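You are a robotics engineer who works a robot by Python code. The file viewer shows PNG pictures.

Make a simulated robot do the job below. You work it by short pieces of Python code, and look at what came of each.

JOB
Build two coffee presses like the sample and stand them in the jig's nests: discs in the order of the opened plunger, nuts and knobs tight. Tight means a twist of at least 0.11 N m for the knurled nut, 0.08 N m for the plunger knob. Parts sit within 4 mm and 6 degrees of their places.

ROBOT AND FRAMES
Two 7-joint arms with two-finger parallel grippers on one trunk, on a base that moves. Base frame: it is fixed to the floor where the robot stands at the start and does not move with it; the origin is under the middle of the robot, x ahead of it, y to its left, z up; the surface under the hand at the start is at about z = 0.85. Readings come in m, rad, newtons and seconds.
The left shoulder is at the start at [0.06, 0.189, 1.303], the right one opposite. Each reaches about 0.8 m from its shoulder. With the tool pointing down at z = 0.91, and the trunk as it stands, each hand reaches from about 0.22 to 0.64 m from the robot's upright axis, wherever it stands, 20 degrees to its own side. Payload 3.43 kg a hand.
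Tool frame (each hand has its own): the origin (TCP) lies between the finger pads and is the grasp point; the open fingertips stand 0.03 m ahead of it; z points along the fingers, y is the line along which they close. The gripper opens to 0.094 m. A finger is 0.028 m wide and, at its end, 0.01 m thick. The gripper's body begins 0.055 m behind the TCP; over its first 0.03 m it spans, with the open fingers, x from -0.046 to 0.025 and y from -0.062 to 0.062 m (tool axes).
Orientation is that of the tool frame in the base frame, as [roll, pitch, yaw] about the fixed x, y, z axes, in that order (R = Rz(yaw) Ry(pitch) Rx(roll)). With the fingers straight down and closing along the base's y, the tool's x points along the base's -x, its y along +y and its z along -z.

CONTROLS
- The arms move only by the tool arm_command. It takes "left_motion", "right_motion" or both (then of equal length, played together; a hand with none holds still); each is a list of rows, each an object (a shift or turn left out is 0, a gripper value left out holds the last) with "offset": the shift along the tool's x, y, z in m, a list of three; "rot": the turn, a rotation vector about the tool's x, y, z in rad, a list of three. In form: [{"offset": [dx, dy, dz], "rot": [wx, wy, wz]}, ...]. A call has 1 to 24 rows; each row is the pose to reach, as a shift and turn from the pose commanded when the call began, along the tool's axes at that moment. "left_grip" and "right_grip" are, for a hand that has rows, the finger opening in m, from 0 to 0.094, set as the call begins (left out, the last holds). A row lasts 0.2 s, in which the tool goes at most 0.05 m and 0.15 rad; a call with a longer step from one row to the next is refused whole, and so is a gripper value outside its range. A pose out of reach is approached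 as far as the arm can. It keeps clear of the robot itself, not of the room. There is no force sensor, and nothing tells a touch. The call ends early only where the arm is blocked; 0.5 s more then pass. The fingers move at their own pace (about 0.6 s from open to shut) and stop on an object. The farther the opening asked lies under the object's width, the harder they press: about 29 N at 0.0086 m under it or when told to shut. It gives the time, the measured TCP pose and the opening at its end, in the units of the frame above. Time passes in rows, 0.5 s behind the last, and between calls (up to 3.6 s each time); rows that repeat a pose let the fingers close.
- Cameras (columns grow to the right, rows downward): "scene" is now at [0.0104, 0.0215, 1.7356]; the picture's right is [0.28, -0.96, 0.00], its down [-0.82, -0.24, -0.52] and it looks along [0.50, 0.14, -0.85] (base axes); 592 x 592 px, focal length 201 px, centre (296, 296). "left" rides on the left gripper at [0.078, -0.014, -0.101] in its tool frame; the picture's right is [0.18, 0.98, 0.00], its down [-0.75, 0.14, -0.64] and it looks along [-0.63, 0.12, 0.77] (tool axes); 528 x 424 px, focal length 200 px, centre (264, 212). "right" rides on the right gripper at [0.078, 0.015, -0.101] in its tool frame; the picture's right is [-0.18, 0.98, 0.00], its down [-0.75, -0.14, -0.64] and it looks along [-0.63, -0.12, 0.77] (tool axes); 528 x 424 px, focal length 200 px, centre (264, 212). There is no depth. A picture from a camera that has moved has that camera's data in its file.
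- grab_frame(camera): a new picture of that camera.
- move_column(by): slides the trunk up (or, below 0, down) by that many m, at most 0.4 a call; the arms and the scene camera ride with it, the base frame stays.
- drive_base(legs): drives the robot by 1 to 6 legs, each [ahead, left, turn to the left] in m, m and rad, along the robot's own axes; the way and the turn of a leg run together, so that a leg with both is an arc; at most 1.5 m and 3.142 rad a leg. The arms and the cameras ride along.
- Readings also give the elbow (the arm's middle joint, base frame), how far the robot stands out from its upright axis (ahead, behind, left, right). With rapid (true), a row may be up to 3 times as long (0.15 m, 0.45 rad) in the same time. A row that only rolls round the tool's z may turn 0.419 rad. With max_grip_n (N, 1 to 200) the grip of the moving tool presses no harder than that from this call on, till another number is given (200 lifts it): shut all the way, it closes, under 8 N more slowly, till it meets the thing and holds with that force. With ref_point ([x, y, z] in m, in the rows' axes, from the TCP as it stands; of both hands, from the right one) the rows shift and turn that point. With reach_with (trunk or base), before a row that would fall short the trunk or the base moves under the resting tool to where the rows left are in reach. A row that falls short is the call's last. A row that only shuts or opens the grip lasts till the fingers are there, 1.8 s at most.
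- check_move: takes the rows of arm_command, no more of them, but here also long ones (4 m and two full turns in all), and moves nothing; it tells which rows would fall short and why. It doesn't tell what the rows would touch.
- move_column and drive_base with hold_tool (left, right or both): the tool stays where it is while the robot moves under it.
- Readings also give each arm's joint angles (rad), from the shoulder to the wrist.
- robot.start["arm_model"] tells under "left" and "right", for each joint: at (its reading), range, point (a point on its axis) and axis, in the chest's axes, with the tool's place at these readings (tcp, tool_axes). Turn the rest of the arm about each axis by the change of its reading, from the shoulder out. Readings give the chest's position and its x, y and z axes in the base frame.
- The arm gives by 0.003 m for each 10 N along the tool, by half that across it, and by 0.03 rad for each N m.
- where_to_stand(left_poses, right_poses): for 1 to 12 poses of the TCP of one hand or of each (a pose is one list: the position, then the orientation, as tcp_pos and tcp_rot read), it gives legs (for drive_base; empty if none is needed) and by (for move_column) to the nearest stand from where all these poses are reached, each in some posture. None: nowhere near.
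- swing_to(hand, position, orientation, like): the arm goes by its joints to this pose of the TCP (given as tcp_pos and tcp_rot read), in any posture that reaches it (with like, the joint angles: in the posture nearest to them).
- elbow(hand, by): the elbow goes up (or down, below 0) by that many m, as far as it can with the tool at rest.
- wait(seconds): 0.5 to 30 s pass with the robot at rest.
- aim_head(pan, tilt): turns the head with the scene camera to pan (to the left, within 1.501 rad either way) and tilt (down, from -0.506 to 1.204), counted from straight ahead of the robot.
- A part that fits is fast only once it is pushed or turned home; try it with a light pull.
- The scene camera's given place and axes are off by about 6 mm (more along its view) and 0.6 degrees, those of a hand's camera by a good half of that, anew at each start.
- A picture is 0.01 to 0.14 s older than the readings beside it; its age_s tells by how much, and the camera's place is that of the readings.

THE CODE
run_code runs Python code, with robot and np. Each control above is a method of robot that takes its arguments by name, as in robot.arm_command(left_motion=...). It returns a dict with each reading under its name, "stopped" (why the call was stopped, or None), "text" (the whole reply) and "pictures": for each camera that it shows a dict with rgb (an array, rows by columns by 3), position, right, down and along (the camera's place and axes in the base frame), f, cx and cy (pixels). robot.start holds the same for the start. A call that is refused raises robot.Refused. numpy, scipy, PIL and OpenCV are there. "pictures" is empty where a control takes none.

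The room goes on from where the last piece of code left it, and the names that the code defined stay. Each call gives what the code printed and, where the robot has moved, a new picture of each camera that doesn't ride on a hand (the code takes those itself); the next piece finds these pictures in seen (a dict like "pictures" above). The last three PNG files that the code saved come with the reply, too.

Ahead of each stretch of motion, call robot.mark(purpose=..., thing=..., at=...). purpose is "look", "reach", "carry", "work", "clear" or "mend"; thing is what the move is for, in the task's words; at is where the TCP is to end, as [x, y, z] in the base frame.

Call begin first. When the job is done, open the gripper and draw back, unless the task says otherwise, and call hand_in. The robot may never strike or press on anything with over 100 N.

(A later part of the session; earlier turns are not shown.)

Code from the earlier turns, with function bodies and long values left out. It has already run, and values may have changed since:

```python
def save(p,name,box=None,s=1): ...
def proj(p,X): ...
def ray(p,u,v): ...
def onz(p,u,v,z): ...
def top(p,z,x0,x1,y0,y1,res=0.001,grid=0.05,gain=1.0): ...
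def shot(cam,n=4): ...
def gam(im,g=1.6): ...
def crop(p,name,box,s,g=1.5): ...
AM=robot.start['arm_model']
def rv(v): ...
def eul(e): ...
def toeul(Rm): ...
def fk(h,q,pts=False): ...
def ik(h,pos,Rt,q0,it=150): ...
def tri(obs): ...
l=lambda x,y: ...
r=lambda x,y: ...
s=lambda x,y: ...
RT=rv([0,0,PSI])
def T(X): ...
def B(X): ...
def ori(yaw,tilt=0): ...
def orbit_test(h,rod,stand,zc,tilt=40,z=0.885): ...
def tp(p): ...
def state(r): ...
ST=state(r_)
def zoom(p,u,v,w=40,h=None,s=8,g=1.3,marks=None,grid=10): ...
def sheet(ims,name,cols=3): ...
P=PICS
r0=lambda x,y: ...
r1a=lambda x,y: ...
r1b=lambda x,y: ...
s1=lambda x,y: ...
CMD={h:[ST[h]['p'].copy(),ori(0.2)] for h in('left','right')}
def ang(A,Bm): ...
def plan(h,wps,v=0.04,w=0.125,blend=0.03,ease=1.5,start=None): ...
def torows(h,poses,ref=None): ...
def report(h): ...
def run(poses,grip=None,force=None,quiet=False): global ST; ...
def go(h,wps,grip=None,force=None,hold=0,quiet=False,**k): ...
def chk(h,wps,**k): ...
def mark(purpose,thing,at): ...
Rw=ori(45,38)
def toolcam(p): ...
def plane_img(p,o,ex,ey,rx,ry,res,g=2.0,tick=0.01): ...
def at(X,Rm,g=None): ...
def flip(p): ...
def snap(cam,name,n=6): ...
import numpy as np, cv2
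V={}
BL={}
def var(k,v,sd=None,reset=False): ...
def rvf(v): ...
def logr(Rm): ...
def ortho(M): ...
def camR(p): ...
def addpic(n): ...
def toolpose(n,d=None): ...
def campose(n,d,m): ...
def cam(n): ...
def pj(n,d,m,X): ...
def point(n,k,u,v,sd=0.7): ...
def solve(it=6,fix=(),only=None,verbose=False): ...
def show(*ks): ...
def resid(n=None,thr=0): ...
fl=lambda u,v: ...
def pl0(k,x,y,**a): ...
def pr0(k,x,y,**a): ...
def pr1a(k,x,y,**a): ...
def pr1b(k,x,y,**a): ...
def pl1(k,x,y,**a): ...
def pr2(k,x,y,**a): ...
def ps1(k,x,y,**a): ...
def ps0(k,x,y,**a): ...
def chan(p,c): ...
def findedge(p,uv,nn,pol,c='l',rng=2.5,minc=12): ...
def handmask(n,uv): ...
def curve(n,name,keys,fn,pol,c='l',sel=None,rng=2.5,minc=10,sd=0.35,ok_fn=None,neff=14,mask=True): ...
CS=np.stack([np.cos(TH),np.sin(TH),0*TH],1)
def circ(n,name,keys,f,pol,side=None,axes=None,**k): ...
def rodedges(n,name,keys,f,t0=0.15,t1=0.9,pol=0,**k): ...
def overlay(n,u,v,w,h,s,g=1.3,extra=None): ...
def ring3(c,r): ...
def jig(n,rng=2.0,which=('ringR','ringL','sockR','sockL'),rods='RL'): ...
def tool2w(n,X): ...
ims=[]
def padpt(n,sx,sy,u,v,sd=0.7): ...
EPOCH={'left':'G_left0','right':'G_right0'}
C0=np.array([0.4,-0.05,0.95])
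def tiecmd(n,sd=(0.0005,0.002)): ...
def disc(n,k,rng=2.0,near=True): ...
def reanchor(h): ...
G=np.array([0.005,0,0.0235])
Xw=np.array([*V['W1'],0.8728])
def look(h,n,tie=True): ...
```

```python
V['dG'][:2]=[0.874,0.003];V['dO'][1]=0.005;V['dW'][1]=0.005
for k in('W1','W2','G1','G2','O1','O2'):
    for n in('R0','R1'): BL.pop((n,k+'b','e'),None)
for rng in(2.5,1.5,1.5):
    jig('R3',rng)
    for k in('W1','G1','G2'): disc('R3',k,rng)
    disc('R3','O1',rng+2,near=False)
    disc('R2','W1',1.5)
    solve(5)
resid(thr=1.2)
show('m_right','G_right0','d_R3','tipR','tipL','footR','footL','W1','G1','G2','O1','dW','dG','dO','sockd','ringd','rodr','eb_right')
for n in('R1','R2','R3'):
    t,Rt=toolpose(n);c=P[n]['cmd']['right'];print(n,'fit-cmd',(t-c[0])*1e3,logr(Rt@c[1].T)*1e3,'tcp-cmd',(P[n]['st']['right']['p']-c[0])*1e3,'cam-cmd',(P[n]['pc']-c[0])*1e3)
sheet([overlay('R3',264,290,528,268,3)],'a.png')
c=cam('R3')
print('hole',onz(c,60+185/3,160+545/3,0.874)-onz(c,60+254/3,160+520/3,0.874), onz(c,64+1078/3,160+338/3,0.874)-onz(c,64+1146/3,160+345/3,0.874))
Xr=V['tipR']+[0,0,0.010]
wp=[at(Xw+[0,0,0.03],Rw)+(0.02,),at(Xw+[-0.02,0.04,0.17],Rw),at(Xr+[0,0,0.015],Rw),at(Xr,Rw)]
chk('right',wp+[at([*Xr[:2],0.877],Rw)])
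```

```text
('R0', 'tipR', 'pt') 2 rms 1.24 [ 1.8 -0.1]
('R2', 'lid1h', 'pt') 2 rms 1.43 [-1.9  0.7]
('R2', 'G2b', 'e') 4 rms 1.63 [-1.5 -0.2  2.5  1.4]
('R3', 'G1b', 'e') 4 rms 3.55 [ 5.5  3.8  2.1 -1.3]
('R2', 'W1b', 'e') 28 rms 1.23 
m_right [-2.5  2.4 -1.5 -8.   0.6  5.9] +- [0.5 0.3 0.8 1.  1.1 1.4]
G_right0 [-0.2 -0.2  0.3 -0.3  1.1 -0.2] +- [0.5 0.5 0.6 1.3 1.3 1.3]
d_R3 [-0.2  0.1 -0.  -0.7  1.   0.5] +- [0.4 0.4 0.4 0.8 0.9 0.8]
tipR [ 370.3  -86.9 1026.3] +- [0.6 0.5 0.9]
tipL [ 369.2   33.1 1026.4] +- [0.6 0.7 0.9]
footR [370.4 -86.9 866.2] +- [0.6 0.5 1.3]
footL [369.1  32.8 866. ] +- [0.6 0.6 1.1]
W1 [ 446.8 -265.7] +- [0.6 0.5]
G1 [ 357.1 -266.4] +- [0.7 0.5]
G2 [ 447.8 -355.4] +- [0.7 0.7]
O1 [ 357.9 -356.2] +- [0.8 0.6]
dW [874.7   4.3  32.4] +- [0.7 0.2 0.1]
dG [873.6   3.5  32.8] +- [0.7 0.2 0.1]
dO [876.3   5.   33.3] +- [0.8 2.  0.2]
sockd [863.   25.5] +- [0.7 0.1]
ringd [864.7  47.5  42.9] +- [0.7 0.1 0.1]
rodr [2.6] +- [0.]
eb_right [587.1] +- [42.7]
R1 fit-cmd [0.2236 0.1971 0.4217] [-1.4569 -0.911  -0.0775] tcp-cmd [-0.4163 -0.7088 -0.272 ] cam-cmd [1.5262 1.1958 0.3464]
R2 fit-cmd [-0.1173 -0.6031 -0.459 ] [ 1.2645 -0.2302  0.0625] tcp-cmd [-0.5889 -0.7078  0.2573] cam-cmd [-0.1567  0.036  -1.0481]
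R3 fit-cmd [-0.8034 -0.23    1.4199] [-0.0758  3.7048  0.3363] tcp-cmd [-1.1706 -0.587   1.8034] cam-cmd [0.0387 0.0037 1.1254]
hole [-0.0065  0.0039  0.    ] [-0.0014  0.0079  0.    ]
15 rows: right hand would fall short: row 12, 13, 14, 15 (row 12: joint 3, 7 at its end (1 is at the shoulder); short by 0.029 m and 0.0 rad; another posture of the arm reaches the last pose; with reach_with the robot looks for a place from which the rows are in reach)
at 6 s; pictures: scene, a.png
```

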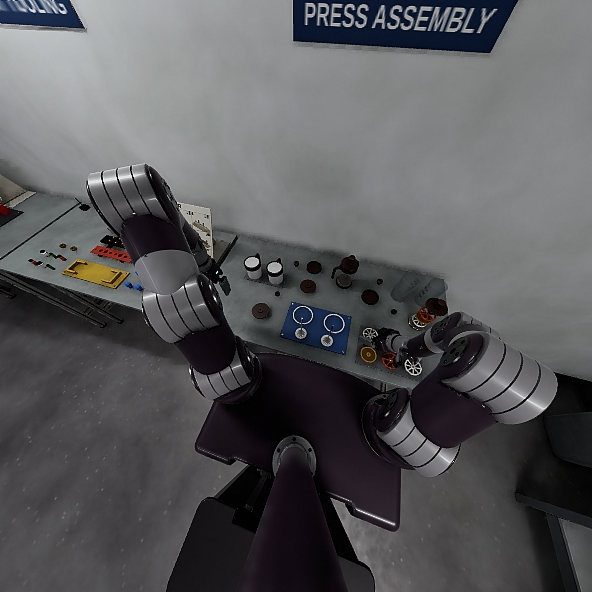

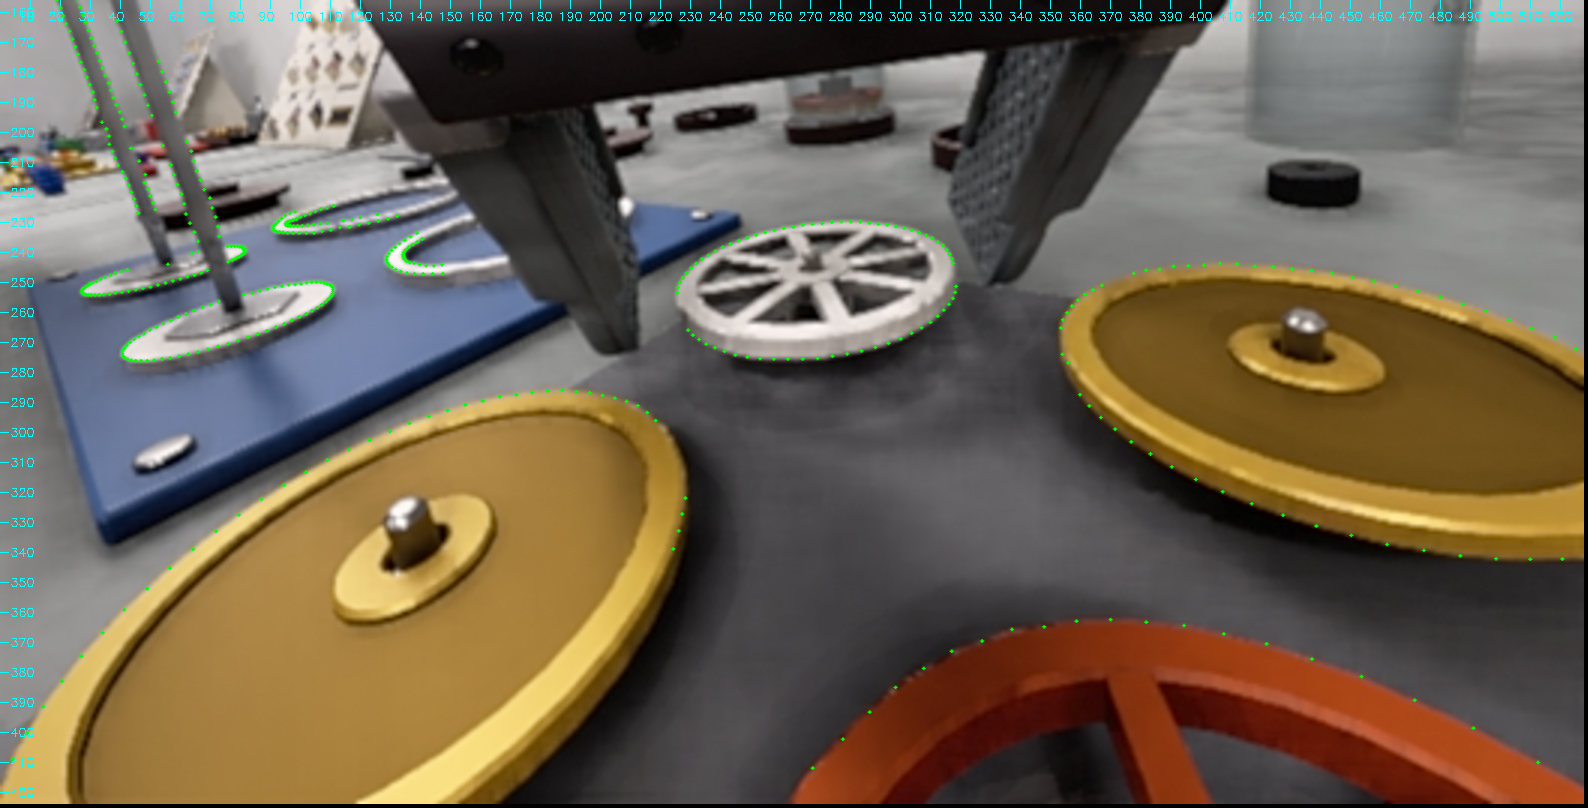

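```python
def chk(h,wps,quiet=False,**k):
    ps=plan(h,wps,**k); st=max(1,-(-len(ps)//24)); ps2=ps[::-1][::st][::-1]
    t=robot.check_move(**{h+'_motion':torows(h,ps2)})['text']
    if not quiet: print(len(ps),'rows:',t[:230])
    return 'every row' in t
for rod in('tipR','tipL'):
  for yaw in(-20,-10,0,10,20,30):
    Rr=ori(yaw,38);Xr=V[rod]+[0,0,0.010]
    wp=[at(Xw+[0,0,0.03],Rw)+(0.02,),at(Xw+[-0.02,0.04,0.17],ori((45+yaw)/2,38)),at(Xr+[0,0,0.015],Rr),at(Xr,Rr),at([*Xr[:2],0.877],Rr)]
    print(rod,yaw,end=' ');chk('right',wp)
    q=ST['right']['q'];out=[]
    for p_,R_ in plan('right',wp):
        q,e=ik('right',p_-ST['chest'],R_,q);out.append(q)
    print('   ',np.round(out[-7],2),np.round(q,2),round(e,4))
```

```text
tipR -20 16 rows: right hand would fall short: row 7, 8, 9, 10, 11, 12, 13, 14, 15, 16 (row 7: joint 2, 7 at its end (1 is at the shoulder); short by 0.011 m and 0.052 rad; another posture of the arm reaches the last pose; with reach_with the robot
    [ 0.07 -0.29  1.36  2.1   2.84  0.74 -2.98] [-0.94  0.49  1.62  0.92  1.44 -0.64 -0.18] 0.0
tipR -10 15 rows: right hand would fall short: row 7, 8, 9, 10, 11, 12, 13, 14, 15 (row 7: joint 2, 7 at its end (1 is at the shoulder); short by 0.021 m and 0.07 rad; another posture of the arm reaches the last pose; with reach_with the robot look
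    [-0.03 -0.29  1.36  2.04  2.84  0.66 -2.98] [-0.91  0.46  1.64  1.01  1.13 -0.65 -0.05] 0.0
tipR 0 15 rows: right hand would fall short: row 7, 8, 9, 10, 11, 12, 13, 14, 15 (row 7: joint 2, 7 at its end (1 is at the shoulder); short by 0.009 m and 0.017 rad; another posture of the arm reaches the last pose; with reach_with the robot loo
    [-0.11 -0.29  1.36  1.99  2.84  0.6  -2.98] [-0.27  0.37  1.64  1.17  2.84  0.6  -2.68] 0.1163
tipR 10 15 rows: right hand would fall short: row 8, 9, 10, 11, 12, 13, 14, 15 (row 8: joint 2, 7 at its end (1 is at the shoulder); short by 0.022 m and 0.052 rad; another posture of the arm reaches the last pose; with reach_with the robot looks 
    [-0.2  -0.29  1.36  1.95  2.84  0.55 -2.98] [-0.2   0.45  1.64  1.23  2.84  0.84 -2.98] 0.0938
tipR 20 15 rows: right hand would fall short: row 9, 10, 11, 12, 13, 14, 15 (row 9: joint 2, 7 at its end (1 is at the shoulder); short by 0.041 m and 0.07 rad; another posture of the arm reaches the last pose; with reach_with the robot looks for 
    [-0.28 -0.29  1.36  1.92  2.84  0.5  -2.98] [-0.29  0.43  1.64  1.19  2.84  0.77 -2.98] 0.0616
tipR 30 15 rows: right hand would fall short: row 10, 11, 12, 13, 14, 15 (row 10: joint 2, 7 at its end (1 is at the shoulder); short by 0.034 m and 0.035 rad; another posture of the arm reaches the last pose; with reach_with the robot looks for a
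    [-0.29 -0.29  1.36  1.9   2.73  0.49 -2.98] [-0.38  0.42  1.64  1.16  2.84  0.71 -2.98] 0.0392
tipL -20 19 rows: right hand would fall short: row 8, 9, 10, 11, 12, 13, 14, 15, 16, 17, 18, 19 (row 8: joint 2, 7 at its end (1 is at the shoulder); short by 0.038 m and 0.087 rad; another posture of the arm reaches the last pose; with reach_with 
    [-1.08 -0.13  1.63  1.02  2.11 -0.78 -0.96] [-1.14  0.75  1.48  0.46  2.03 -0.75 -0.69] 0.0
tipL -10 18 rows: right hand would fall short: row 7, 8, 9, 10, 11, 12, 13, 14, 15, 16, 17, 18 (row 7: joint 2, 7 at its end (1 is at the shoulder); short by 0.013 m and 0.035 rad; another posture of the arm reaches the last pose; with reach_with t
    [-0.21 -0.29  1.42  1.91  2.84  0.64 -2.98] [-1.13  0.67  1.52  0.57  1.79 -0.65 -0.61] 0.0
tipL 0 18 rows: right hand would fall short: row 8, 9, 10, 11, 12, 13, 14, 15, 16, 17, 18 (row 8: joint 2, 7 at its end (1 is at the shoulder); short by 0.036 m and 0.052 rad; another posture of the arm reaches the last pose; with reach_with the 
    [-0.31 -0.29  1.44  1.82  2.84  0.54 -2.98] [-1.11  0.62  1.55  0.68  1.51 -0.58 -0.49] 0.0
tipL 10 18 rows: right hand would fall short: row 9, 10, 11, 12, 13, 14, 15, 16, 17, 18 (row 9: joint 2, 5, 7 at its end (1 is at the shoulder); short by 0.039 m and 0.052 rad; another posture of the arm reaches the last pose; with reach_with the 
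    [-0.4  -0.29  1.45  1.74  2.84  0.46 -2.98] [-0.41  0.49  1.64  1.03  2.84  0.72 -2.98] 0.1686
tipL 20 18 rows: right hand would fall short: row 9, 10, 11, 12, 13, 14, 15, 16, 17, 18 (row 9: joint 2, 5, 7 at its end (1 is at the shoulder); short by 0.009 m and 0.017 rad; another posture of the arm reaches the last pose; with reach_with the 
    [-0.48 -0.29  1.47  1.68  2.84  0.41 -2.98] [-0.5   0.49  1.64  0.97  2.84  0.64 -2.98] 0.1284
tipL 30 18 rows: right hand would fall short: row 10, 11, 12, 13, 14, 15, 16, 17, 18 (row 10: joint 2, 5, 7 at its end (1 is at the shoulder); short by 0.01 m and 0.017 rad; another posture of the arm reaches the last pose; with reach_with the rob
    [-0.55 -0.29  1.48  1.63  2.84  0.36 -2.98] [-0.57  0.49  1.64  0.92  2.84  0.58 -2.98] 0.0878
at 6 s; pictures: scene
```

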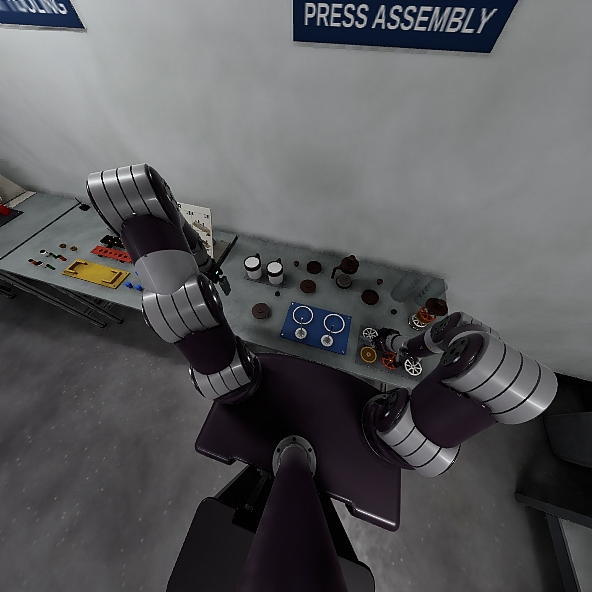

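```python
def ikw(h,pose,q0):
    return ik(h,pose[0]-ST['chest'],pose[1],q0,300)
qf=np.array([0.43,0.58,1.49,0.92,1.74-np.pi,-0.62,-2.91+np.pi])
for k in('W1','W2','G1','G2','O1','O2'):
    for z in(0.873,1.04):
        q,e=ikw('right',at([*V[k],z],Rw),qf);print(k,z,np.round(q,2),round(e,4))
for rod in('tipR','tipL'):
    for yaw in(0,20,45):
        for z in(1.05,0.877):
            q,e=ikw('right',at([*V[rod][:2],z],ori(yaw,38)),qf);print(rod,yaw,z,np.round(q,2),round(e,4))
pa=at(Xw+[0,0,0.13],Rw);pb=at(V['tipR']+[0.0,-0.0,0.06],Rw)
qa,e=ikw('right',pa,ST['right']['q']);qb,e2=ikw('right',pb,qf);print(qa,qb,e,e2)
for t in np.linspace(0,1,11):
    p_,R_=fk('right',qa+(qb-qa)*t);p_=p_+ST['chest'];print('%.1f'%t,p_+R_@G,np.round(R_[:,2],2),p_+R_@[0.078,0.015,-0.101])
```

```text
W1 0.873 [ 0.42  0.6   1.49  0.91 -1.39 -0.62  0.23] 0.0
W1 1.04 [ 0.41 -0.01  1.3   1.51 -1.67 -0.61  0.57] 0.0
W2 0.873 [ 1.04  0.8   1.17  0.94 -2.08 -0.75  0.32] 0.0
W2 1.04 [ 1.04  0.23  1.09  1.4  -2.23 -0.85  0.55] 0.0
G1 0.873 [ 0.6   0.47  1.63  1.12 -1.29 -0.68 -0.12] 0.0
G1 1.04 [ 0.6  -0.28  1.44  1.78 -1.65 -0.65  0.33] 0.0
G2 0.873 [ 0.67  0.76  1.26  0.91 -1.73 -0.67  0.36] 0.0
G2 1.04 [ 0.66  0.18  1.14  1.41 -1.95 -0.72  0.64] 0.0
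O1 0.873 [ 0.88  0.59  1.47  1.01 -1.75 -0.67  0.12] 0.0
O1 1.04 [ 0.88 -0.03  1.28  1.61 -1.99 -0.74  0.43] 0.0
O2 0.873 [ 0.85  0.96  0.98  0.84 -2.04 -0.76  0.54] 0.0
O2 1.04 [ 0.84  0.42  0.95  1.24 -2.18 -0.85  0.74] 0.0
tipR 0 1.05 [-0.85 -0.16  1.27  1.85  1.06 -0.56 -0.26] 0.0
tipR 0 0.877 [-0.85  0.52  1.52  1.19  0.77 -0.72  0.1 ] 0.0
tipR 20 1.05 [-0.65 -0.27  1.35  1.91  0.38 -0.52 -0.09] 0.0
tipR 20 0.877 [-0.65  0.46  1.6   1.22  0.26 -0.8   0.06] 0.0001
tipR 45 1.05 [-0.34 -0.27  1.35  1.89 -0.57 -0.51  0.15] 0.0001
tipR 45 0.877 [-0.34  0.45  1.63  1.18 -0.39 -0.77 -0.07] 0.0
tipL 0 1.05 [-1.1   0.24  0.95  1.64  1.55 -0.58 -0.54] 0.0001
tipL 0 0.877 [-1.11  0.75  1.2   1.06  1.28 -0.61 -0.22] 0.0
tipL 20 1.05 [-1.    0.02  1.19  1.63  1.03 -0.45 -0.44] 0.0
tipL 20 0.877 [-1.    0.61  1.42  1.02  0.74 -0.59 -0.1 ] 0.0
tipL 45 1.05 [-0.79 -0.27  1.52  1.48  0.02 -0.25 -0.01] 0.0
tipL 45 0.877 [-0.79  0.53  1.55  0.98  0.01 -0.58 -0.  ] 0.0
[ 0.416   0.0811  1.3928  1.3861  1.5601  0.6104 -2.672 ] [-0.3412 -0.2811  1.1516  2.0463 -0.6265 -0.4673  0.2147] 1.1652171383170957e-06 4.769807306892596e-06
0.0 [ 0.4463 -0.2658  1.0028] [ 0.44  0.44 -0.79] [ 0.3408 -0.3501  1.056 ]
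0.1 [ 0.4131 -0.2524  0.9937] [ 0.28  0.4  -0.87] [ 0.3201 -0.335   1.0686]
0.2 [ 0.3875 -0.2504  0.9898] [ 0.17  0.31 -0.93] [ 0.3045 -0.3247  1.0827]
0.3 [ 0.3729 -0.2541  0.9909] [ 0.12  0.2  -0.97] [ 0.2946 -0.3163  1.0961]
0.4 [ 0.3697 -0.2575  0.9967] [ 0.13  0.1  -0.99] [ 0.2899 -0.3071  1.1072]
0.5 [ 0.3759 -0.2549  1.0065] [ 0.19  0.03 -0.98] [ 0.289  -0.2954  1.1154]
0.6 [ 0.3873 -0.242   1.0194] [ 0.28  0.   -0.96] [ 0.2906 -0.2798  1.1208]
0.7 [ 0.3981 -0.2169  1.0347] [ 0.38  0.04 -0.93] [ 0.2922 -0.2592  1.1244]
0.8 [ 0.4023 -0.1802  1.0514] [ 0.45  0.13 -0.88] [ 0.2908 -0.2331  1.1277]
0.9 [ 0.3943 -0.135   1.0688] [ 0.47  0.27 -0.84] [ 0.2828 -0.2028  1.1322]
1.0 [ 0.3703 -0.0869  1.0863] [ 0.44  0.44 -0.79] [ 0.2648 -0.1711  1.1394]
at 6 s; pictures: none, as the robot has not moved
```

```python
def grip_then(h,w,wps,force=None,hold=1,**k):
    ps=[tuple(CMD[h])]*hold+(plan(h,wps,**k) if wps else [])
    return run({h:ps},{h:w},force)
NE=[0]
def newepoch(h): NE[0]+=1;EPOCH[h]='G_%s%d'%(h,NE[0]);var(EPOCH[h],np.zeros(6),[0.002]*3+[0.004]*3)
def swing(h,pose,like=None):
    global ST
    kw=dict(hand=h,position=[float(x) for x in B(pose[0])],orientation=[float(x) for x in toeul(RT@pose[1])])
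    if like is not None: kw['like']=[float(x) for x in like]
    r=robot.swing_to(**kw);ST=state(r);CMD[h]=[np.array(pose[0]),pose[1].copy()];newepoch(h);print(r['stopped']);report(h);return r
mark('carry','white disc',at([*V['tipR'][:2],0.877],Rw)[0])
grip_then('right',0.057,[at(Xw+[0,0,0.02],Rw)+(0.015,),at(Xw+[0,0,0.13],Rw)])
look('right','R4')
sheet([overlay('R4',264,290,400,268,3)],'a.png')
```

```text
right t=8.2 p [ 0.4383 -0.2748  1.0235] dev mm [-0.6 -1.6 -0.9] mrad [-0.2 -2.7  0.6] w 0.0649 q [ 0.43  0.09  1.38  1.4   1.57  0.62 -2.7 ]
at 8 s; pictures: scene, a.png
```

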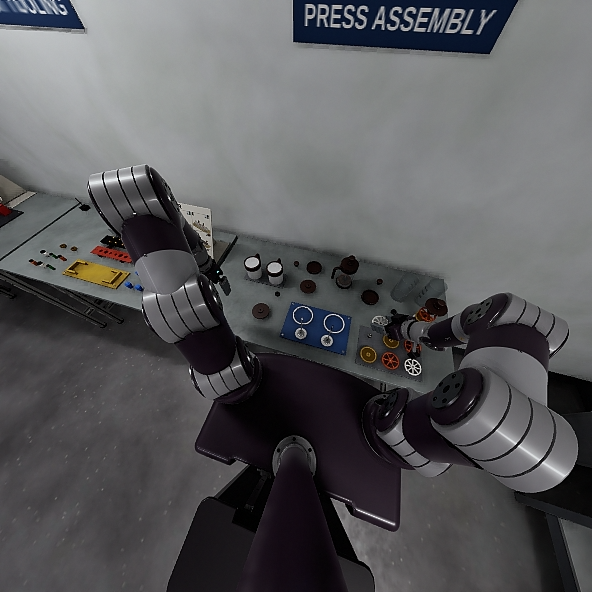

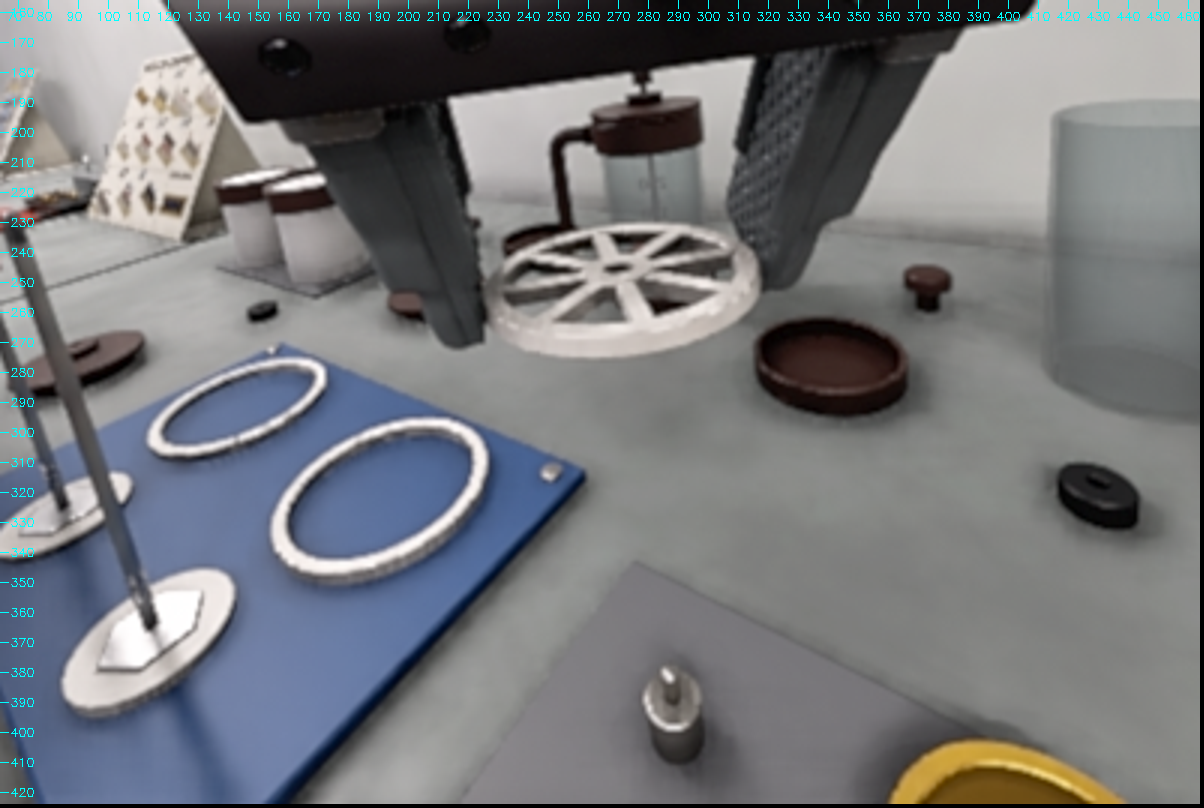

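```python
def inhand(n,k,dk,Rg,init=None,rngs=(2.5,1.5,1.2),c=None,pol=1,minc=6):
    """k: [x,y,z of top centre in tool frame, tilt about y, about x]; Rg: tool orientation at which the part is level"""
    var(k,np.r_[G+Rg.T@[0,0,V[dk][1]/2] if init is None else init,0,0],[0.004,0.001,0.004,0.1,0.02])
    h=P[n]['cam'];c=c or ('l' if dk=='dW' else 'r')
    n2=n+'h';P[n2]=dict(P[n]);P[n2].pop('mask',None);var('d_'+n2,np.zeros(6),1e-7);t,Rt=toolpose(n2)
    def f(g,d,dz):
        A=Rt@rvf([g[4],g[3],0])@Rg.T;return t+Rt@g[:3]-A[:,2]*d[1]*dz,d[2],A
    ty=np.abs((CS@(Rg[:,1])))<0.97
    for rng in rngs:
        circ(n2,k+'t',[k,dk],lambda g,d:f(g,d,0),pol,'far',c=c,rng=rng,minc=minc,mask=False,sel=ty)
        circ(n2,k+'b',[k,dk],lambda g,d:f(g,d,1),pol,'near',c=c,rng=rng,minc=minc,mask=False,sel=ty)
        solve(5,only=[k])
    resid(n2,1.0);show(k)
    g=V[k];A=rvf([g[4],g[3],0])@Rg.T
    return g[:3]-A[:,2]*V[dk][1]/2
for rng in(2.5,1.5):
    jig('R4',rng);disc('R4','G2',rng,near=False);solve(4)
gW=inhand('R4','hW1','dW',Rw);t,Rt=toolpose('R3');print(gW,Rt.T@(np.r_[V['W1'],V['dW'][0]-V['dW'][1]/2]-t))
reanchor('right')
pb=at(V['tipR']+[0.005,-0.025,0.06],Rw,gW);qb,e=ikw('right',pb,qf);print(qb,e)
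swing('right',pb,qb)
go('right',[at(V['tipR']+[0,0,0.03],Rw,gW)+(0.025,),at(V['tipR']+[0,0,0.012],Rw,gW)+(0.012,)])
look('right','R5')
sheet([overlay('R5',264,290,400,268,3,extra=np.r_[ring3([*V['ringR'],V['ringd'][0]],0.0478),ring3([*V['sockR'],V['sockd'][0]],0.0258),[V['tipR']],[V['tipL']]])],'a.png')
sheet([overlay('R4h',272,255,120,70,8)],'b.png')
```

```text
('R4h', 'hW1t', 'e') 29 rms 1.05 
hW1 [  3.6   0.1  23.7   4.7 -14.7] +- [0.3 0.2 0.6 4.1 4.6]
[0.005  0.0001 0.0254] [ 0.0052 -0.0007  0.0253]
[-0.2069 -0.2778  1.138   2.0663 -0.7879 -0.4936  0.2491] 6.372170882533771e-05
Traceback (most recent call last):
  File "code23", line 21, in <module>
    swing('right',pb,qb)
    ~~~~~^^^^^^^^^^^^^^^
  File "code22", line 10, in swing
    r=robot.swing_to(**kw);ST=state(r);CMD[h]=[np.array(pose[0]),pose[1].copy()];newepoch(h);print(r['stopped']);report(h);return r
Refused: it found no way there; nothing moved
at 8 s; pictures: scene
```

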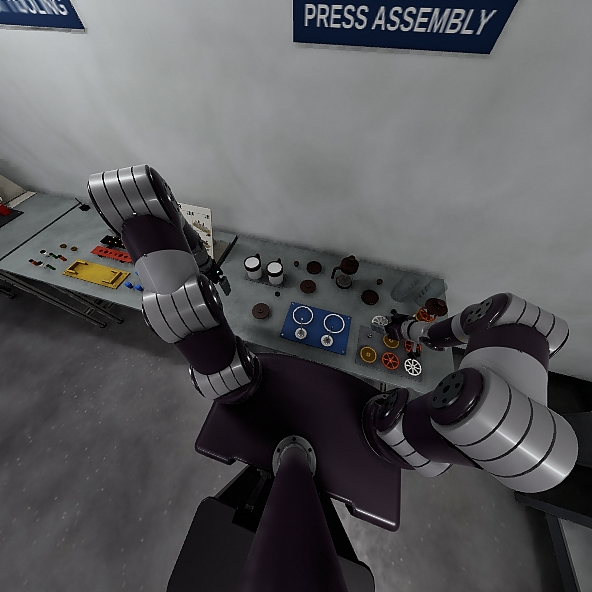

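```python
def ikfix(h,pose,q0,j,val):
    rng=AM[h]['range'];old=list(rng[j]);rng[j]=[val-0.0201,val+0.0201];q0=np.array(q0,float);q0[j]=val
    try: return ikw(h,pose,q0)
    finally: rng[j]=old
done=False
for X in([0.375,-0.112,1.08],[0.40,-0.14,1.075],[0.42,-0.17,1.07],[0.44,-0.22,1.06]):
    pb=at(X,Rw,gW)
    for j2 in(0.0,-0.15):
        qb,e=ikfix('right',pb,qf,1,j2);print(X,np.round(qb,2),round(e,4))
        if e>1e-3: continue
        try: swing('right',pb,qb);done=True;break
        except robot.Refused as ex: print(ex)
    if done: break
```

```text
[0.375, -0.112, 1.08] [-0.21  0.    0.87  2.23 -0.61 -0.62  0.04] 0.0
it found no way there; nothing moved
[0.375, -0.112, 1.08] [-0.21 -0.15  1.04  2.12 -0.69 -0.56  0.14] 0.0
it found no way there; nothing moved
[0.4, -0.14, 1.075] [-0.05  0.    0.92  2.11 -0.84 -0.58  0.14] 0.0001
it found no way there; nothing moved
[0.4, -0.14, 1.075] [-0.05 -0.15  1.1   1.99 -0.95 -0.53  0.26] 0.0001
it found no way there; nothing moved
[0.42, -0.17, 1.07] [ 0.08  0.    0.99  1.98 -1.07 -0.56  0.25] 0.0
it found no way there; nothing moved
[0.42, -0.17, 1.07] [ 0.08 -0.15  1.18  1.86 -1.2  -0.53  0.4 ] 0.0
it found no way there; nothing moved
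[0.44, -0.22, 1.06] [ 0.27  0.    1.11  1.77 -1.4  -0.57  0.43] 0.0
it found no way there; nothing moved
[0.44, -0.22, 1.06] [ 0.27 -0.15  1.31  1.63 -1.54 -0.56  0.59] 0.0
it found no way there; nothing moved
at 8 s; pictures: scene
```

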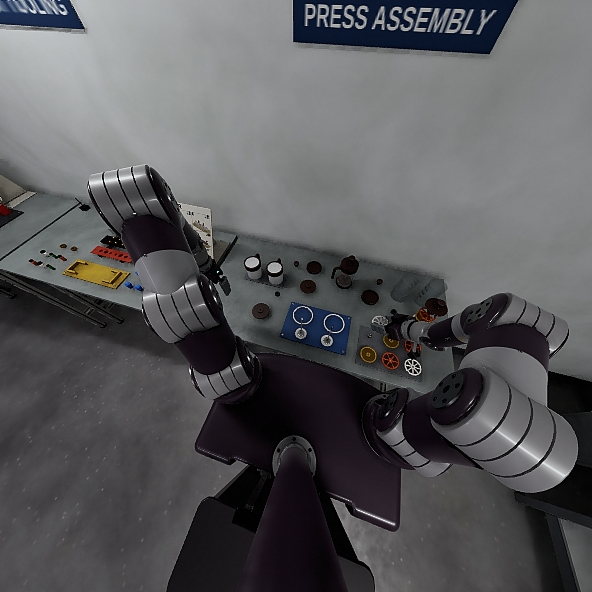

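```python
Rr=ori(35,38)
def simq(h,ps,q=None):
    q=ST[h]['q'].copy() if q is None else q;o=[]
    for p_ in ps:
        q,e=ikw(h,p_,q);o.append(np.r_[q,e])
    return np.array(o)
for t1,y1 in((0,35),(8,35),(14,35),(8,20)):
    wp=[(np.array([0.41,-0.17,1.10]),ori(y1,t1)),at(V['tipR']+[0,0,0.04],Rr,gW),at(V['tipR']+[0,0,0.012],Rr,gW)]
    print(t1,y1,end=' ');chk('right',wp+[at([*V['tipR'][:2],0.877],Rr,gW)])
wp=[(np.array([0.41,-0.17,1.10]),ori(35,8)),at(V['tipR']+[0,0,0.04],Rr,gW),at(V['tipR']+[0,0,0.012],Rr,gW)]
print(np.round(simq('right',plan('right',wp)),2))
```

```text
0 35 17 rows: right hand would fall short: row 10, 12, 13, 14, 15, 16, 17 (row 10: joint 2 at its end (1 is at the shoulder); short by 0.006 m and 0.052 rad; another posture of the arm reaches the last pose; with reach_with the robot looks for 
8 35 15 rows: right hand would fall short: row 10, 11, 12, 13, 14, 15 (row 10: joint 2, 7 at its end (1 is at the shoulder); short by 0.017 m and 0.035 rad; another posture of the arm reaches the last pose; with reach_with the robot looks for a
14 35 13 rows: right hand would fall short: row 8, 9, 10, 11, 12, 13 (row 8: joint 2, 7 at its end (1 is at the shoulder); short by 0.014 m and 0.035 rad; another posture of the arm reaches the last pose; with reach_with the robot looks for a pl
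8 20 16 rows: right hand would fall short: row 6, 9, 11, 12, 13, 14, 15, 16 (row 6: the arm can't take that pose from this posture; short by 0.01 m and 0.052 rad; another posture of the arm reaches the last pose; with reach_with the robot looks
[[ 0.37  0.06  1.36  1.44  1.58  0.56 -2.64  0.  ]
 [ 0.23 -0.01  1.26  1.59  1.57  0.42 -2.47  0.  ]
 [ 0.09  0.03  1.05  1.75  1.49  0.28 -2.24  0.  ]
 [-0.05  0.22  0.66  2.    1.34  0.17 -1.93  0.  ]
 [-0.18  0.67 -0.21  2.45  0.71  0.11 -1.14  0.  ]
 [-0.23  0.55 -0.03  2.42  1.68  0.08 -2.05  0.  ]
 [-0.28  0.09  0.71  2.1   2.22  0.14 -2.53  0.  ]
 [-0.33 -0.22  1.13  1.94  2.45  0.19 -2.71  0.  ]
 [-0.39 -0.29  1.24  1.96  2.78  0.36 -2.98  0.  ]
 [-0.41 -0.29  1.35  1.9   2.8   0.48 -2.98  0.01]
 [-0.41 -0.29  1.43  1.84  2.8   0.49 -2.98  0.01]]
at 8 s; pictures: scene
```

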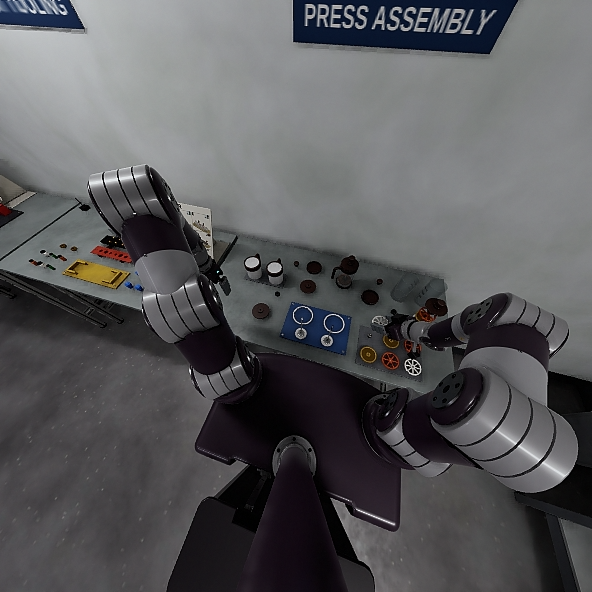

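```python
def shoulder(h): return ST['chest']+np.array(AM[h]['point'][1])
def wrist(pose): return pose[0]-pose[1][:,2]*0.205
def planepose(h,wr,a,yaw,b=0):
    """tool axis leaning a deg outward in the arm's plane, b deg to its left; fingers' yaw as given"""
    d=wr-shoulder(h);az=np.arctan2(d[1],d[0])
    z=rv([0,0,az])@np.array([np.sin(np.radians(a))*np.cos(np.radians(b)),np.sin(np.radians(b)),-np.cos(np.radians(a))*np.cos(np.radians(b))])
    ax=np.cross([0,0,-1],z);n=np.linalg.norm(ax)
    Rm=(rv(ax/n*np.arcsin(n)) if n>1e-9 else np.eye(3))@ori(yaw)
    return (wr+0.205*z,Rm)
end=at(V['tipR']+[0,0,0.045],Rr,gW)
w0=wrist(CMD['right']);w1=wrist(end);print(w0,w1,shoulder('right'))
for a0 in(4,0,-5):
  for wm in([0.37,-0.27,1.26],[0.36,-0.22,1.28]):
    wm=np.array(wm)
    wp=[planepose('right',wm+[0,-0.02,-0.005],a0,40,5),planepose('right',wm,a0+3,38),planepose('right',wm+(w1-wm)*0.25,20,37),planepose('right',wm+(w1-wm)*0.45,32,36),end,at(V['tipR']+[0,0,0.012],Rr,gW)]
    print(a0,wm,end=' ');chk('right',wp+[at([*V['tipR'][:2],0.877],Rr,gW)],blend=0)
print(np.round(simq('right',plan('right',wp,blend=0)),2))
```

```text
[ 0.3494 -0.3629  1.1859] [ 0.2573 -0.1661  1.256 ] [ 0.0907 -0.2489  1.2977]
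4 [ 0.37 -0.27  1.26] 19 rows: right hand would fall short: row 9, 10, 11, 12, 13, 14, 15, 16, 17, 18, 19 (row 9: joint 2 at its end (1 is at the shoulder); short by 0.012 m and 0.07 rad; another posture of the arm reaches the last pose; with reach_with the rob
4 [ 0.36 -0.22  1.28] 18 rows: right hand would fall short: row 9, 10, 11, 12, 13, 14, 15, 16, 17, 18 (row 9: joint 2 at its end (1 is at the shoulder); short by 0.009 m and 0.07 rad; another posture of the arm reaches the last pose; with reach_with the robot l
0 [ 0.37 -0.27  1.26] 20 rows: every row is in reach
0 [ 0.36 -0.22  1.28] 19 rows: right hand would fall short: row 10 (row 10: joint 2 at its end (1 is at the shoulder); short by 0.009 m and 0.07 rad; another posture of the arm reaches the last pose; with reach_with the robot looks for a place from which the ro
-5 [ 0.37 -0.27  1.26] 21 rows: every row is in reach
-5 [ 0.36 -0.22  1.28] 20 rows: right hand would fall short: row 11, 12 (row 11: joint 2 at its end (1 is at the shoulder); short by 0.006 m and 0.052 rad; another posture of the arm reaches the last pose; with reach_with the robot looks for a place from which t
[[ 0.39  0.07  1.35  1.44  1.55  0.57 -2.65  0.  ]
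 [ 0.32  0.04  1.26  1.58  1.47  0.46 -2.5   0.  ]
 [ 0.24  0.06  1.1   1.74  1.36  0.36 -2.31  0.  ]
 [ 0.16  0.15  0.87  1.92  1.21  0.27 -2.08  0.  ]
 [ 0.07  0.33  0.52  2.15  1.    0.2  -1.78  0.  ]
 [-0.01  0.59  0.04  2.42  0.58  0.19 -1.27  0.  ]
 [-0.09  0.64 -0.11  2.5   0.11  0.16 -0.68  0.  ]
 [-0.12  0.63 -0.1   2.52  0.14  0.04 -0.67  0.  ]
 [-0.14  0.54  0.05  2.47 -0.06 -0.1  -0.45  0.  ]
 [-0.16  0.54  0.08  2.48 -0.01 -0.26 -0.48  0.  ]
 [-0.19  0.53  0.1   2.5  -0.01 -0.42 -0.43  0.  ]
 [-0.23  0.52  0.13  2.52  0.   -0.58 -0.4   0.  ]
 [-0.31  0.49  0.21  2.55 -0.08 -0.69 -0.24  0.  ]
 [-0.41  0.44  0.32  2.54 -0.12 -0.79 -0.1   0.  ]
 [-0.46  0.52  0.39  2.51 -0.11 -0.93 -0.05  0.  ]
 [-0.46  0.57  0.42  2.47 -0.11 -0.97 -0.06  0.  ]]
at 8 s; pictures: scene
```

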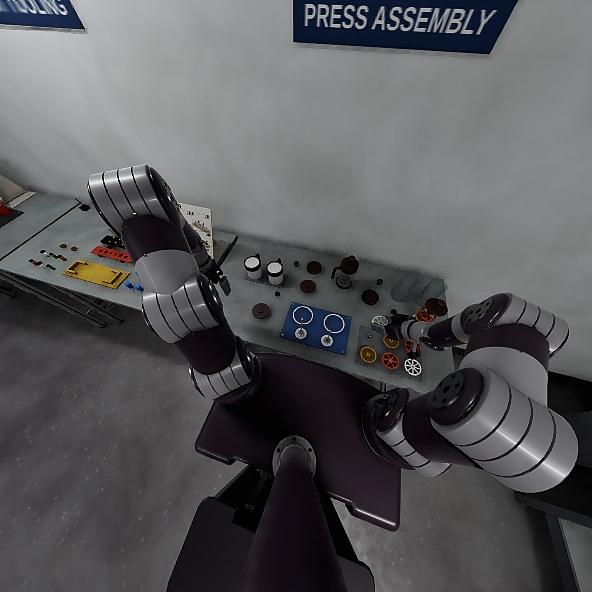

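```python
wm=np.array([0.37,-0.27,1.26]);a0=-5
wp=[planepose('right',wm+[0,-0.02,-0.005],a0,40,5),planepose('right',wm,a0+3,38),planepose('right',wm+(w1-wm)*0.25,20,37),planepose('right',wm+(w1-wm)*0.45,32,36),end,at(V['tipR']+[0,0,0.014],Rr,gW)+(0.015,)]
ps=plan('right',wp,blend=0)
def cloud(w,disc_r=0.033,g=G,Rg=None):
    pts=[[x,sg*y,z] for x in(-0.014,0.014) for sg in(-1,1) for y in(w/2,w/2+0.012) for z in(0.03,0.01,-0.01,-0.03)]
    return np.array(pts)
mind=1
for p_,R_ in ps:
    X=np.r_[cloud(0.065),gW+0.033*CS@Rw]@R_.T+p_
    d=np.hypot(np.linalg.norm(X[:,:2]-V['tipR'][:2],axis=1),np.maximum(0,X[:,2]-1.027)).min();mind=min(mind,d)
    print(p_+R_@gW,round(X[:,2].min(),3),round(d,3))
if mind>0.02 and chk('right',wp+[at([*V['tipR'][:2],0.877],Rr,gW)],blend=0):
    run({'right':ps})
    look('right','R5')
    sheet([overlay('R5',264,290,400,268,3,extra=np.r_[ring3([*V['ringR'],V['ringd'][0]],0.0478),ring3([*V['sockR'],V['sockd'][0]],0.0258),[V['tipR']],[V['tipL']]])],'a.png')
    sheet([overlay('R4h',272,255,120,70,8)],'b.png')
```

```text
[ 0.4409 -0.2656  1.0025] 0.993 0.144
[ 0.4229 -0.2665  1.0065] 0.996 0.139
[ 0.4049 -0.2674  1.0107] 1.0 0.136
[ 0.3868 -0.2684  1.0154] 1.002 0.136
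[ 0.3686 -0.2693  1.0205] 1.004 0.137
[ 0.3505 -0.2702  1.0259] 1.006 0.141
[ 0.3587 -0.272   1.03  ] 1.009 0.141
[ 0.3776 -0.2633  1.0332] 1.015 0.13
[ 0.3965 -0.2546  1.0368] 1.021 0.122
[ 0.4154 -0.246   1.0408] 1.025 0.118
[ 0.4277 -0.2278  1.0513] 1.033 0.107
[ 0.4336 -0.2055  1.061 ] 1.042 0.095
[ 0.4141 -0.1689  1.064 ] 1.048 0.056
[ 0.3945 -0.1322  1.0672] 1.054 0.03
[ 0.3749 -0.0957  1.0706] 1.061 0.041
[ 0.3702 -0.0869  1.0602] 1.051 0.041
[ 0.3702 -0.0869  1.0454] 1.036 0.034
[ 0.3702 -0.0869  1.0404] 1.031 0.033
22 rows: every row is in reach
right t=13.8 p [ 0.3606 -0.0958  1.0645] dev mm [-0.1 -2.1  1. ] mrad [-2.5 -1.4 -4.5] w 0.0649 q [-0.44  0.61  0.36  2.52 -0.12 -1.01 -0.07]
at 14 s; pictures: scene, a.png, b.png
```

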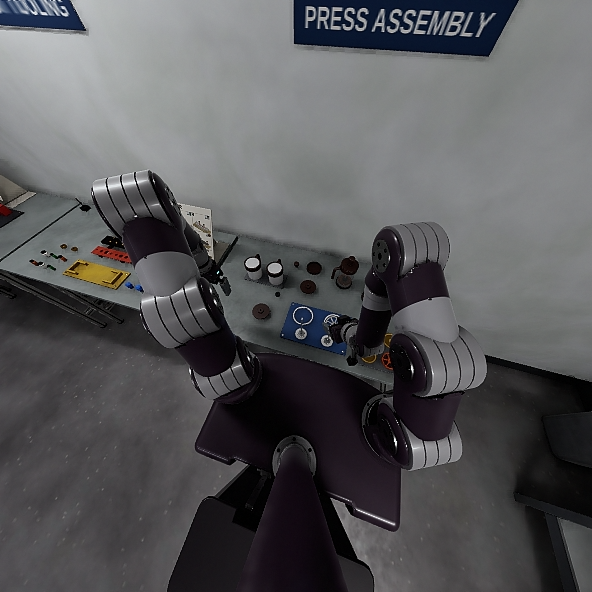

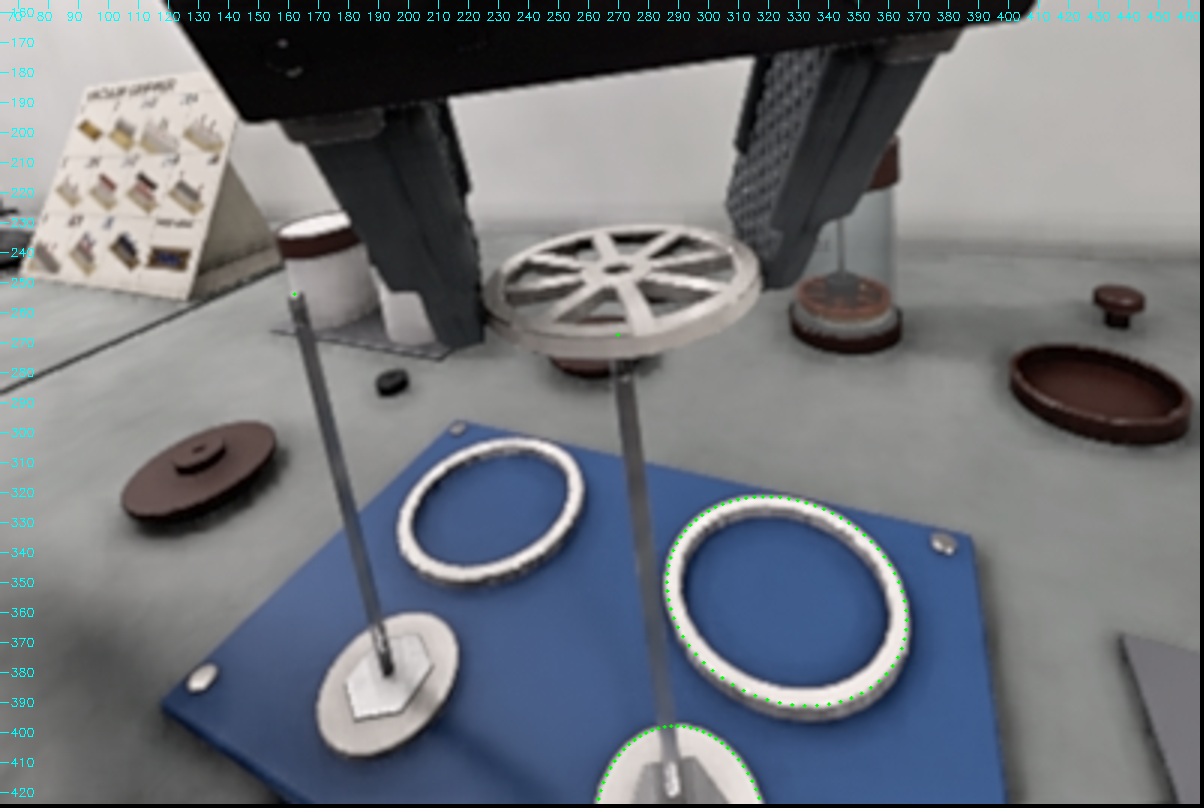

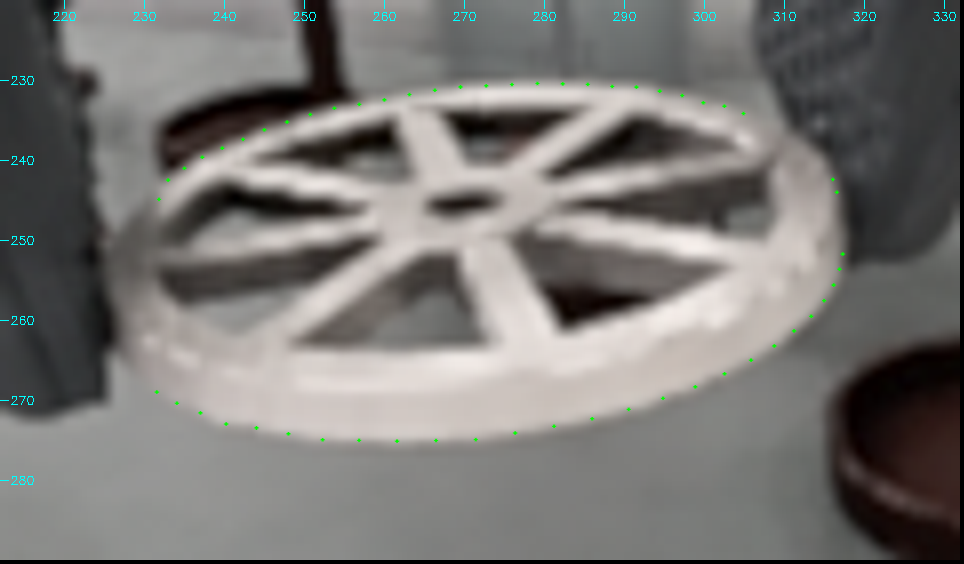

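```python
def locate(n,full=True,**k):
    for rng in(2.5,1.5):
        jig(n,rng,**k);solve(4,only=['d_'+n])
    if full: solve(5)
def offs(n,g,X):
    t,Rt=toolpose(n);h=P[n]['cam'];c=P[n]['cmd'][h]
    d=t+Rt@g-X;print('part-target mm',np.round(d*1e3,2),' true-cmd mm',np.round((t+Rt@g-c[0]-c[1]@g)*1e3,2),'mrad',np.round(logr(Rt@c[1].T)*1e3,1));return d
for k,u,v in(('sFL',64+202/3,156+678/3),('sBL',64+457/3,156+428/3),('sBR',64+943/3,156+543/3)): point('R5',k,u,v)
locate('R5');resid('R5',1.0)
show('m_right','G_right0','d_R5','tipR','tipL','footR','footL','rodr')
gW=inhand('R4','hW1','dW',Rw,rngs=(1.2,))
d=offs('R5',gW,V['tipR'])
t,Rt=toolpose('R5');sheet([overlay('R5',272,270,120,110,8,extra=np.r_[ring3(t+Rt@V['hW1'][:3],0.004)[::4],[V['tipR']+[0,0,-z] for z in np.arange(0,0.04,0.005)]])],'a.png')
```

```text
('R5', 'cmd', 'c') 6 rms 1.52 [ 0.8 -2.8  1.3 -0.8 -1.1 -1.3]
m_right [-2.2  2.5 -1.9 -7.3  0.3  5.7] +- [0.4 0.3 0.7 0.9 0.9 1.2]
G_right0 [ 0.3 -0.3  0.3  0.1 -0.2 -0.6] +- [0.4 0.4 0.4 1.  1.1 1. ]
d_R5 [-0.2 -0.  -0.1  0.4 -0.6  0.1] +- [0.4 0.4 0.4 0.9 1.  0.9]
tipR [ 370.3  -86.8 1026.4] +- [0.5 0.4 0.8]
tipL [ 369.2   33.2 1026.4] +- [0.5 0.6 0.8]
footR [370.3 -86.9 866. ] +- [0.5 0.4 1.3]
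footL [369.1  32.9 865.9] +- [0.5 0.5 1. ]
rodr [2.6] +- [0.]
('R4h', 'hW1t', 'e') 29 rms 1.07 
hW1 [  3.5   0.1  23.9   4.3 -14.2] +- [0.3 0.2 0.6 4.1 4.6]
part-target mm [ 0.88 -1.67 14.95]  true-cmd mm [ 0.74 -1.72  0.96] mrad [-1.6 -2.4 -3.3]
at 14 s; pictures: a.png
```

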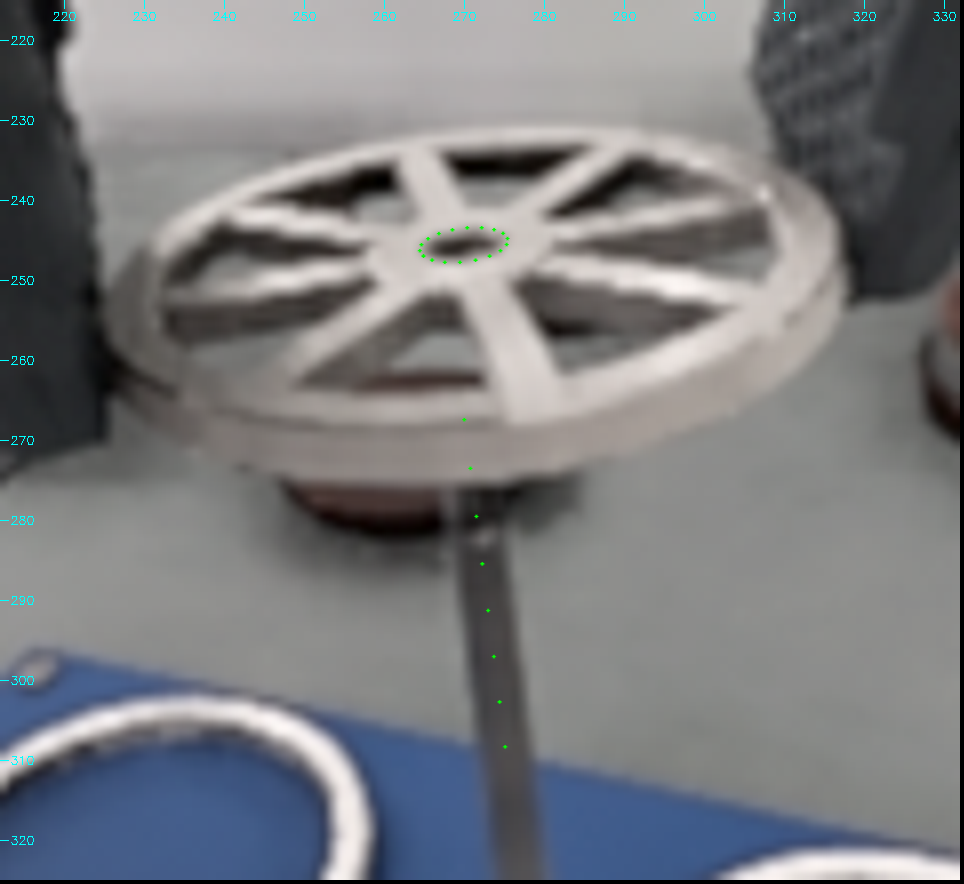

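```python
_tie=tiecmd
def tiecmd(n,sd=(0.0012,0.003)): _tie(n,(0.0012,0.003))
for k in list(BL):
    if k[1]=='cmd': tiecmd(k[0])
solve(5)
d=offs('R5',gW,V['tipR'])
def shift(h,dx,Rm=None,v=0.01): return (CMD[h][0]+np.asarray(dx,float),CMD[h][1] if Rm is None else Rm,v)
go('right',[shift('right',[-d[0],-d[1],0.005-d[2]],v=0.008)])
look('right','R6');locate('R6',False);d=offs('R6',gW,V['tipR'])
t,Rt=toolpose('R6');sheet([overlay('R6',272,270,120,110,8,extra=np.r_[ring3(t+Rt@V['hW1'][:3],0.004)[::4],[V['tipR']+[0,0,-z] for z in np.arange(0,0.04,0.005)]])],'a.png')
```

```text
part-target mm [ 0.54 -1.87 15.28]  true-cmd mm [ 0.68 -1.85  1.02] mrad [-1.9 -2.3 -3.4]
right t=14.7 p [ 0.3592 -0.0938  1.0543] dev mm [-1.  -2.   1.1] mrad [-2.5 -1.4 -4.5] w 0.0649 q [-0.46  0.6   0.43  2.46 -0.11 -1.02 -0.06]
part-target mm [-0.47  0.57  4.67]  true-cmd mm [ 0.21 -1.28  0.69] mrad [-1.9 -2.6 -3.4]
at 15 s; pictures: scene, a.png
```

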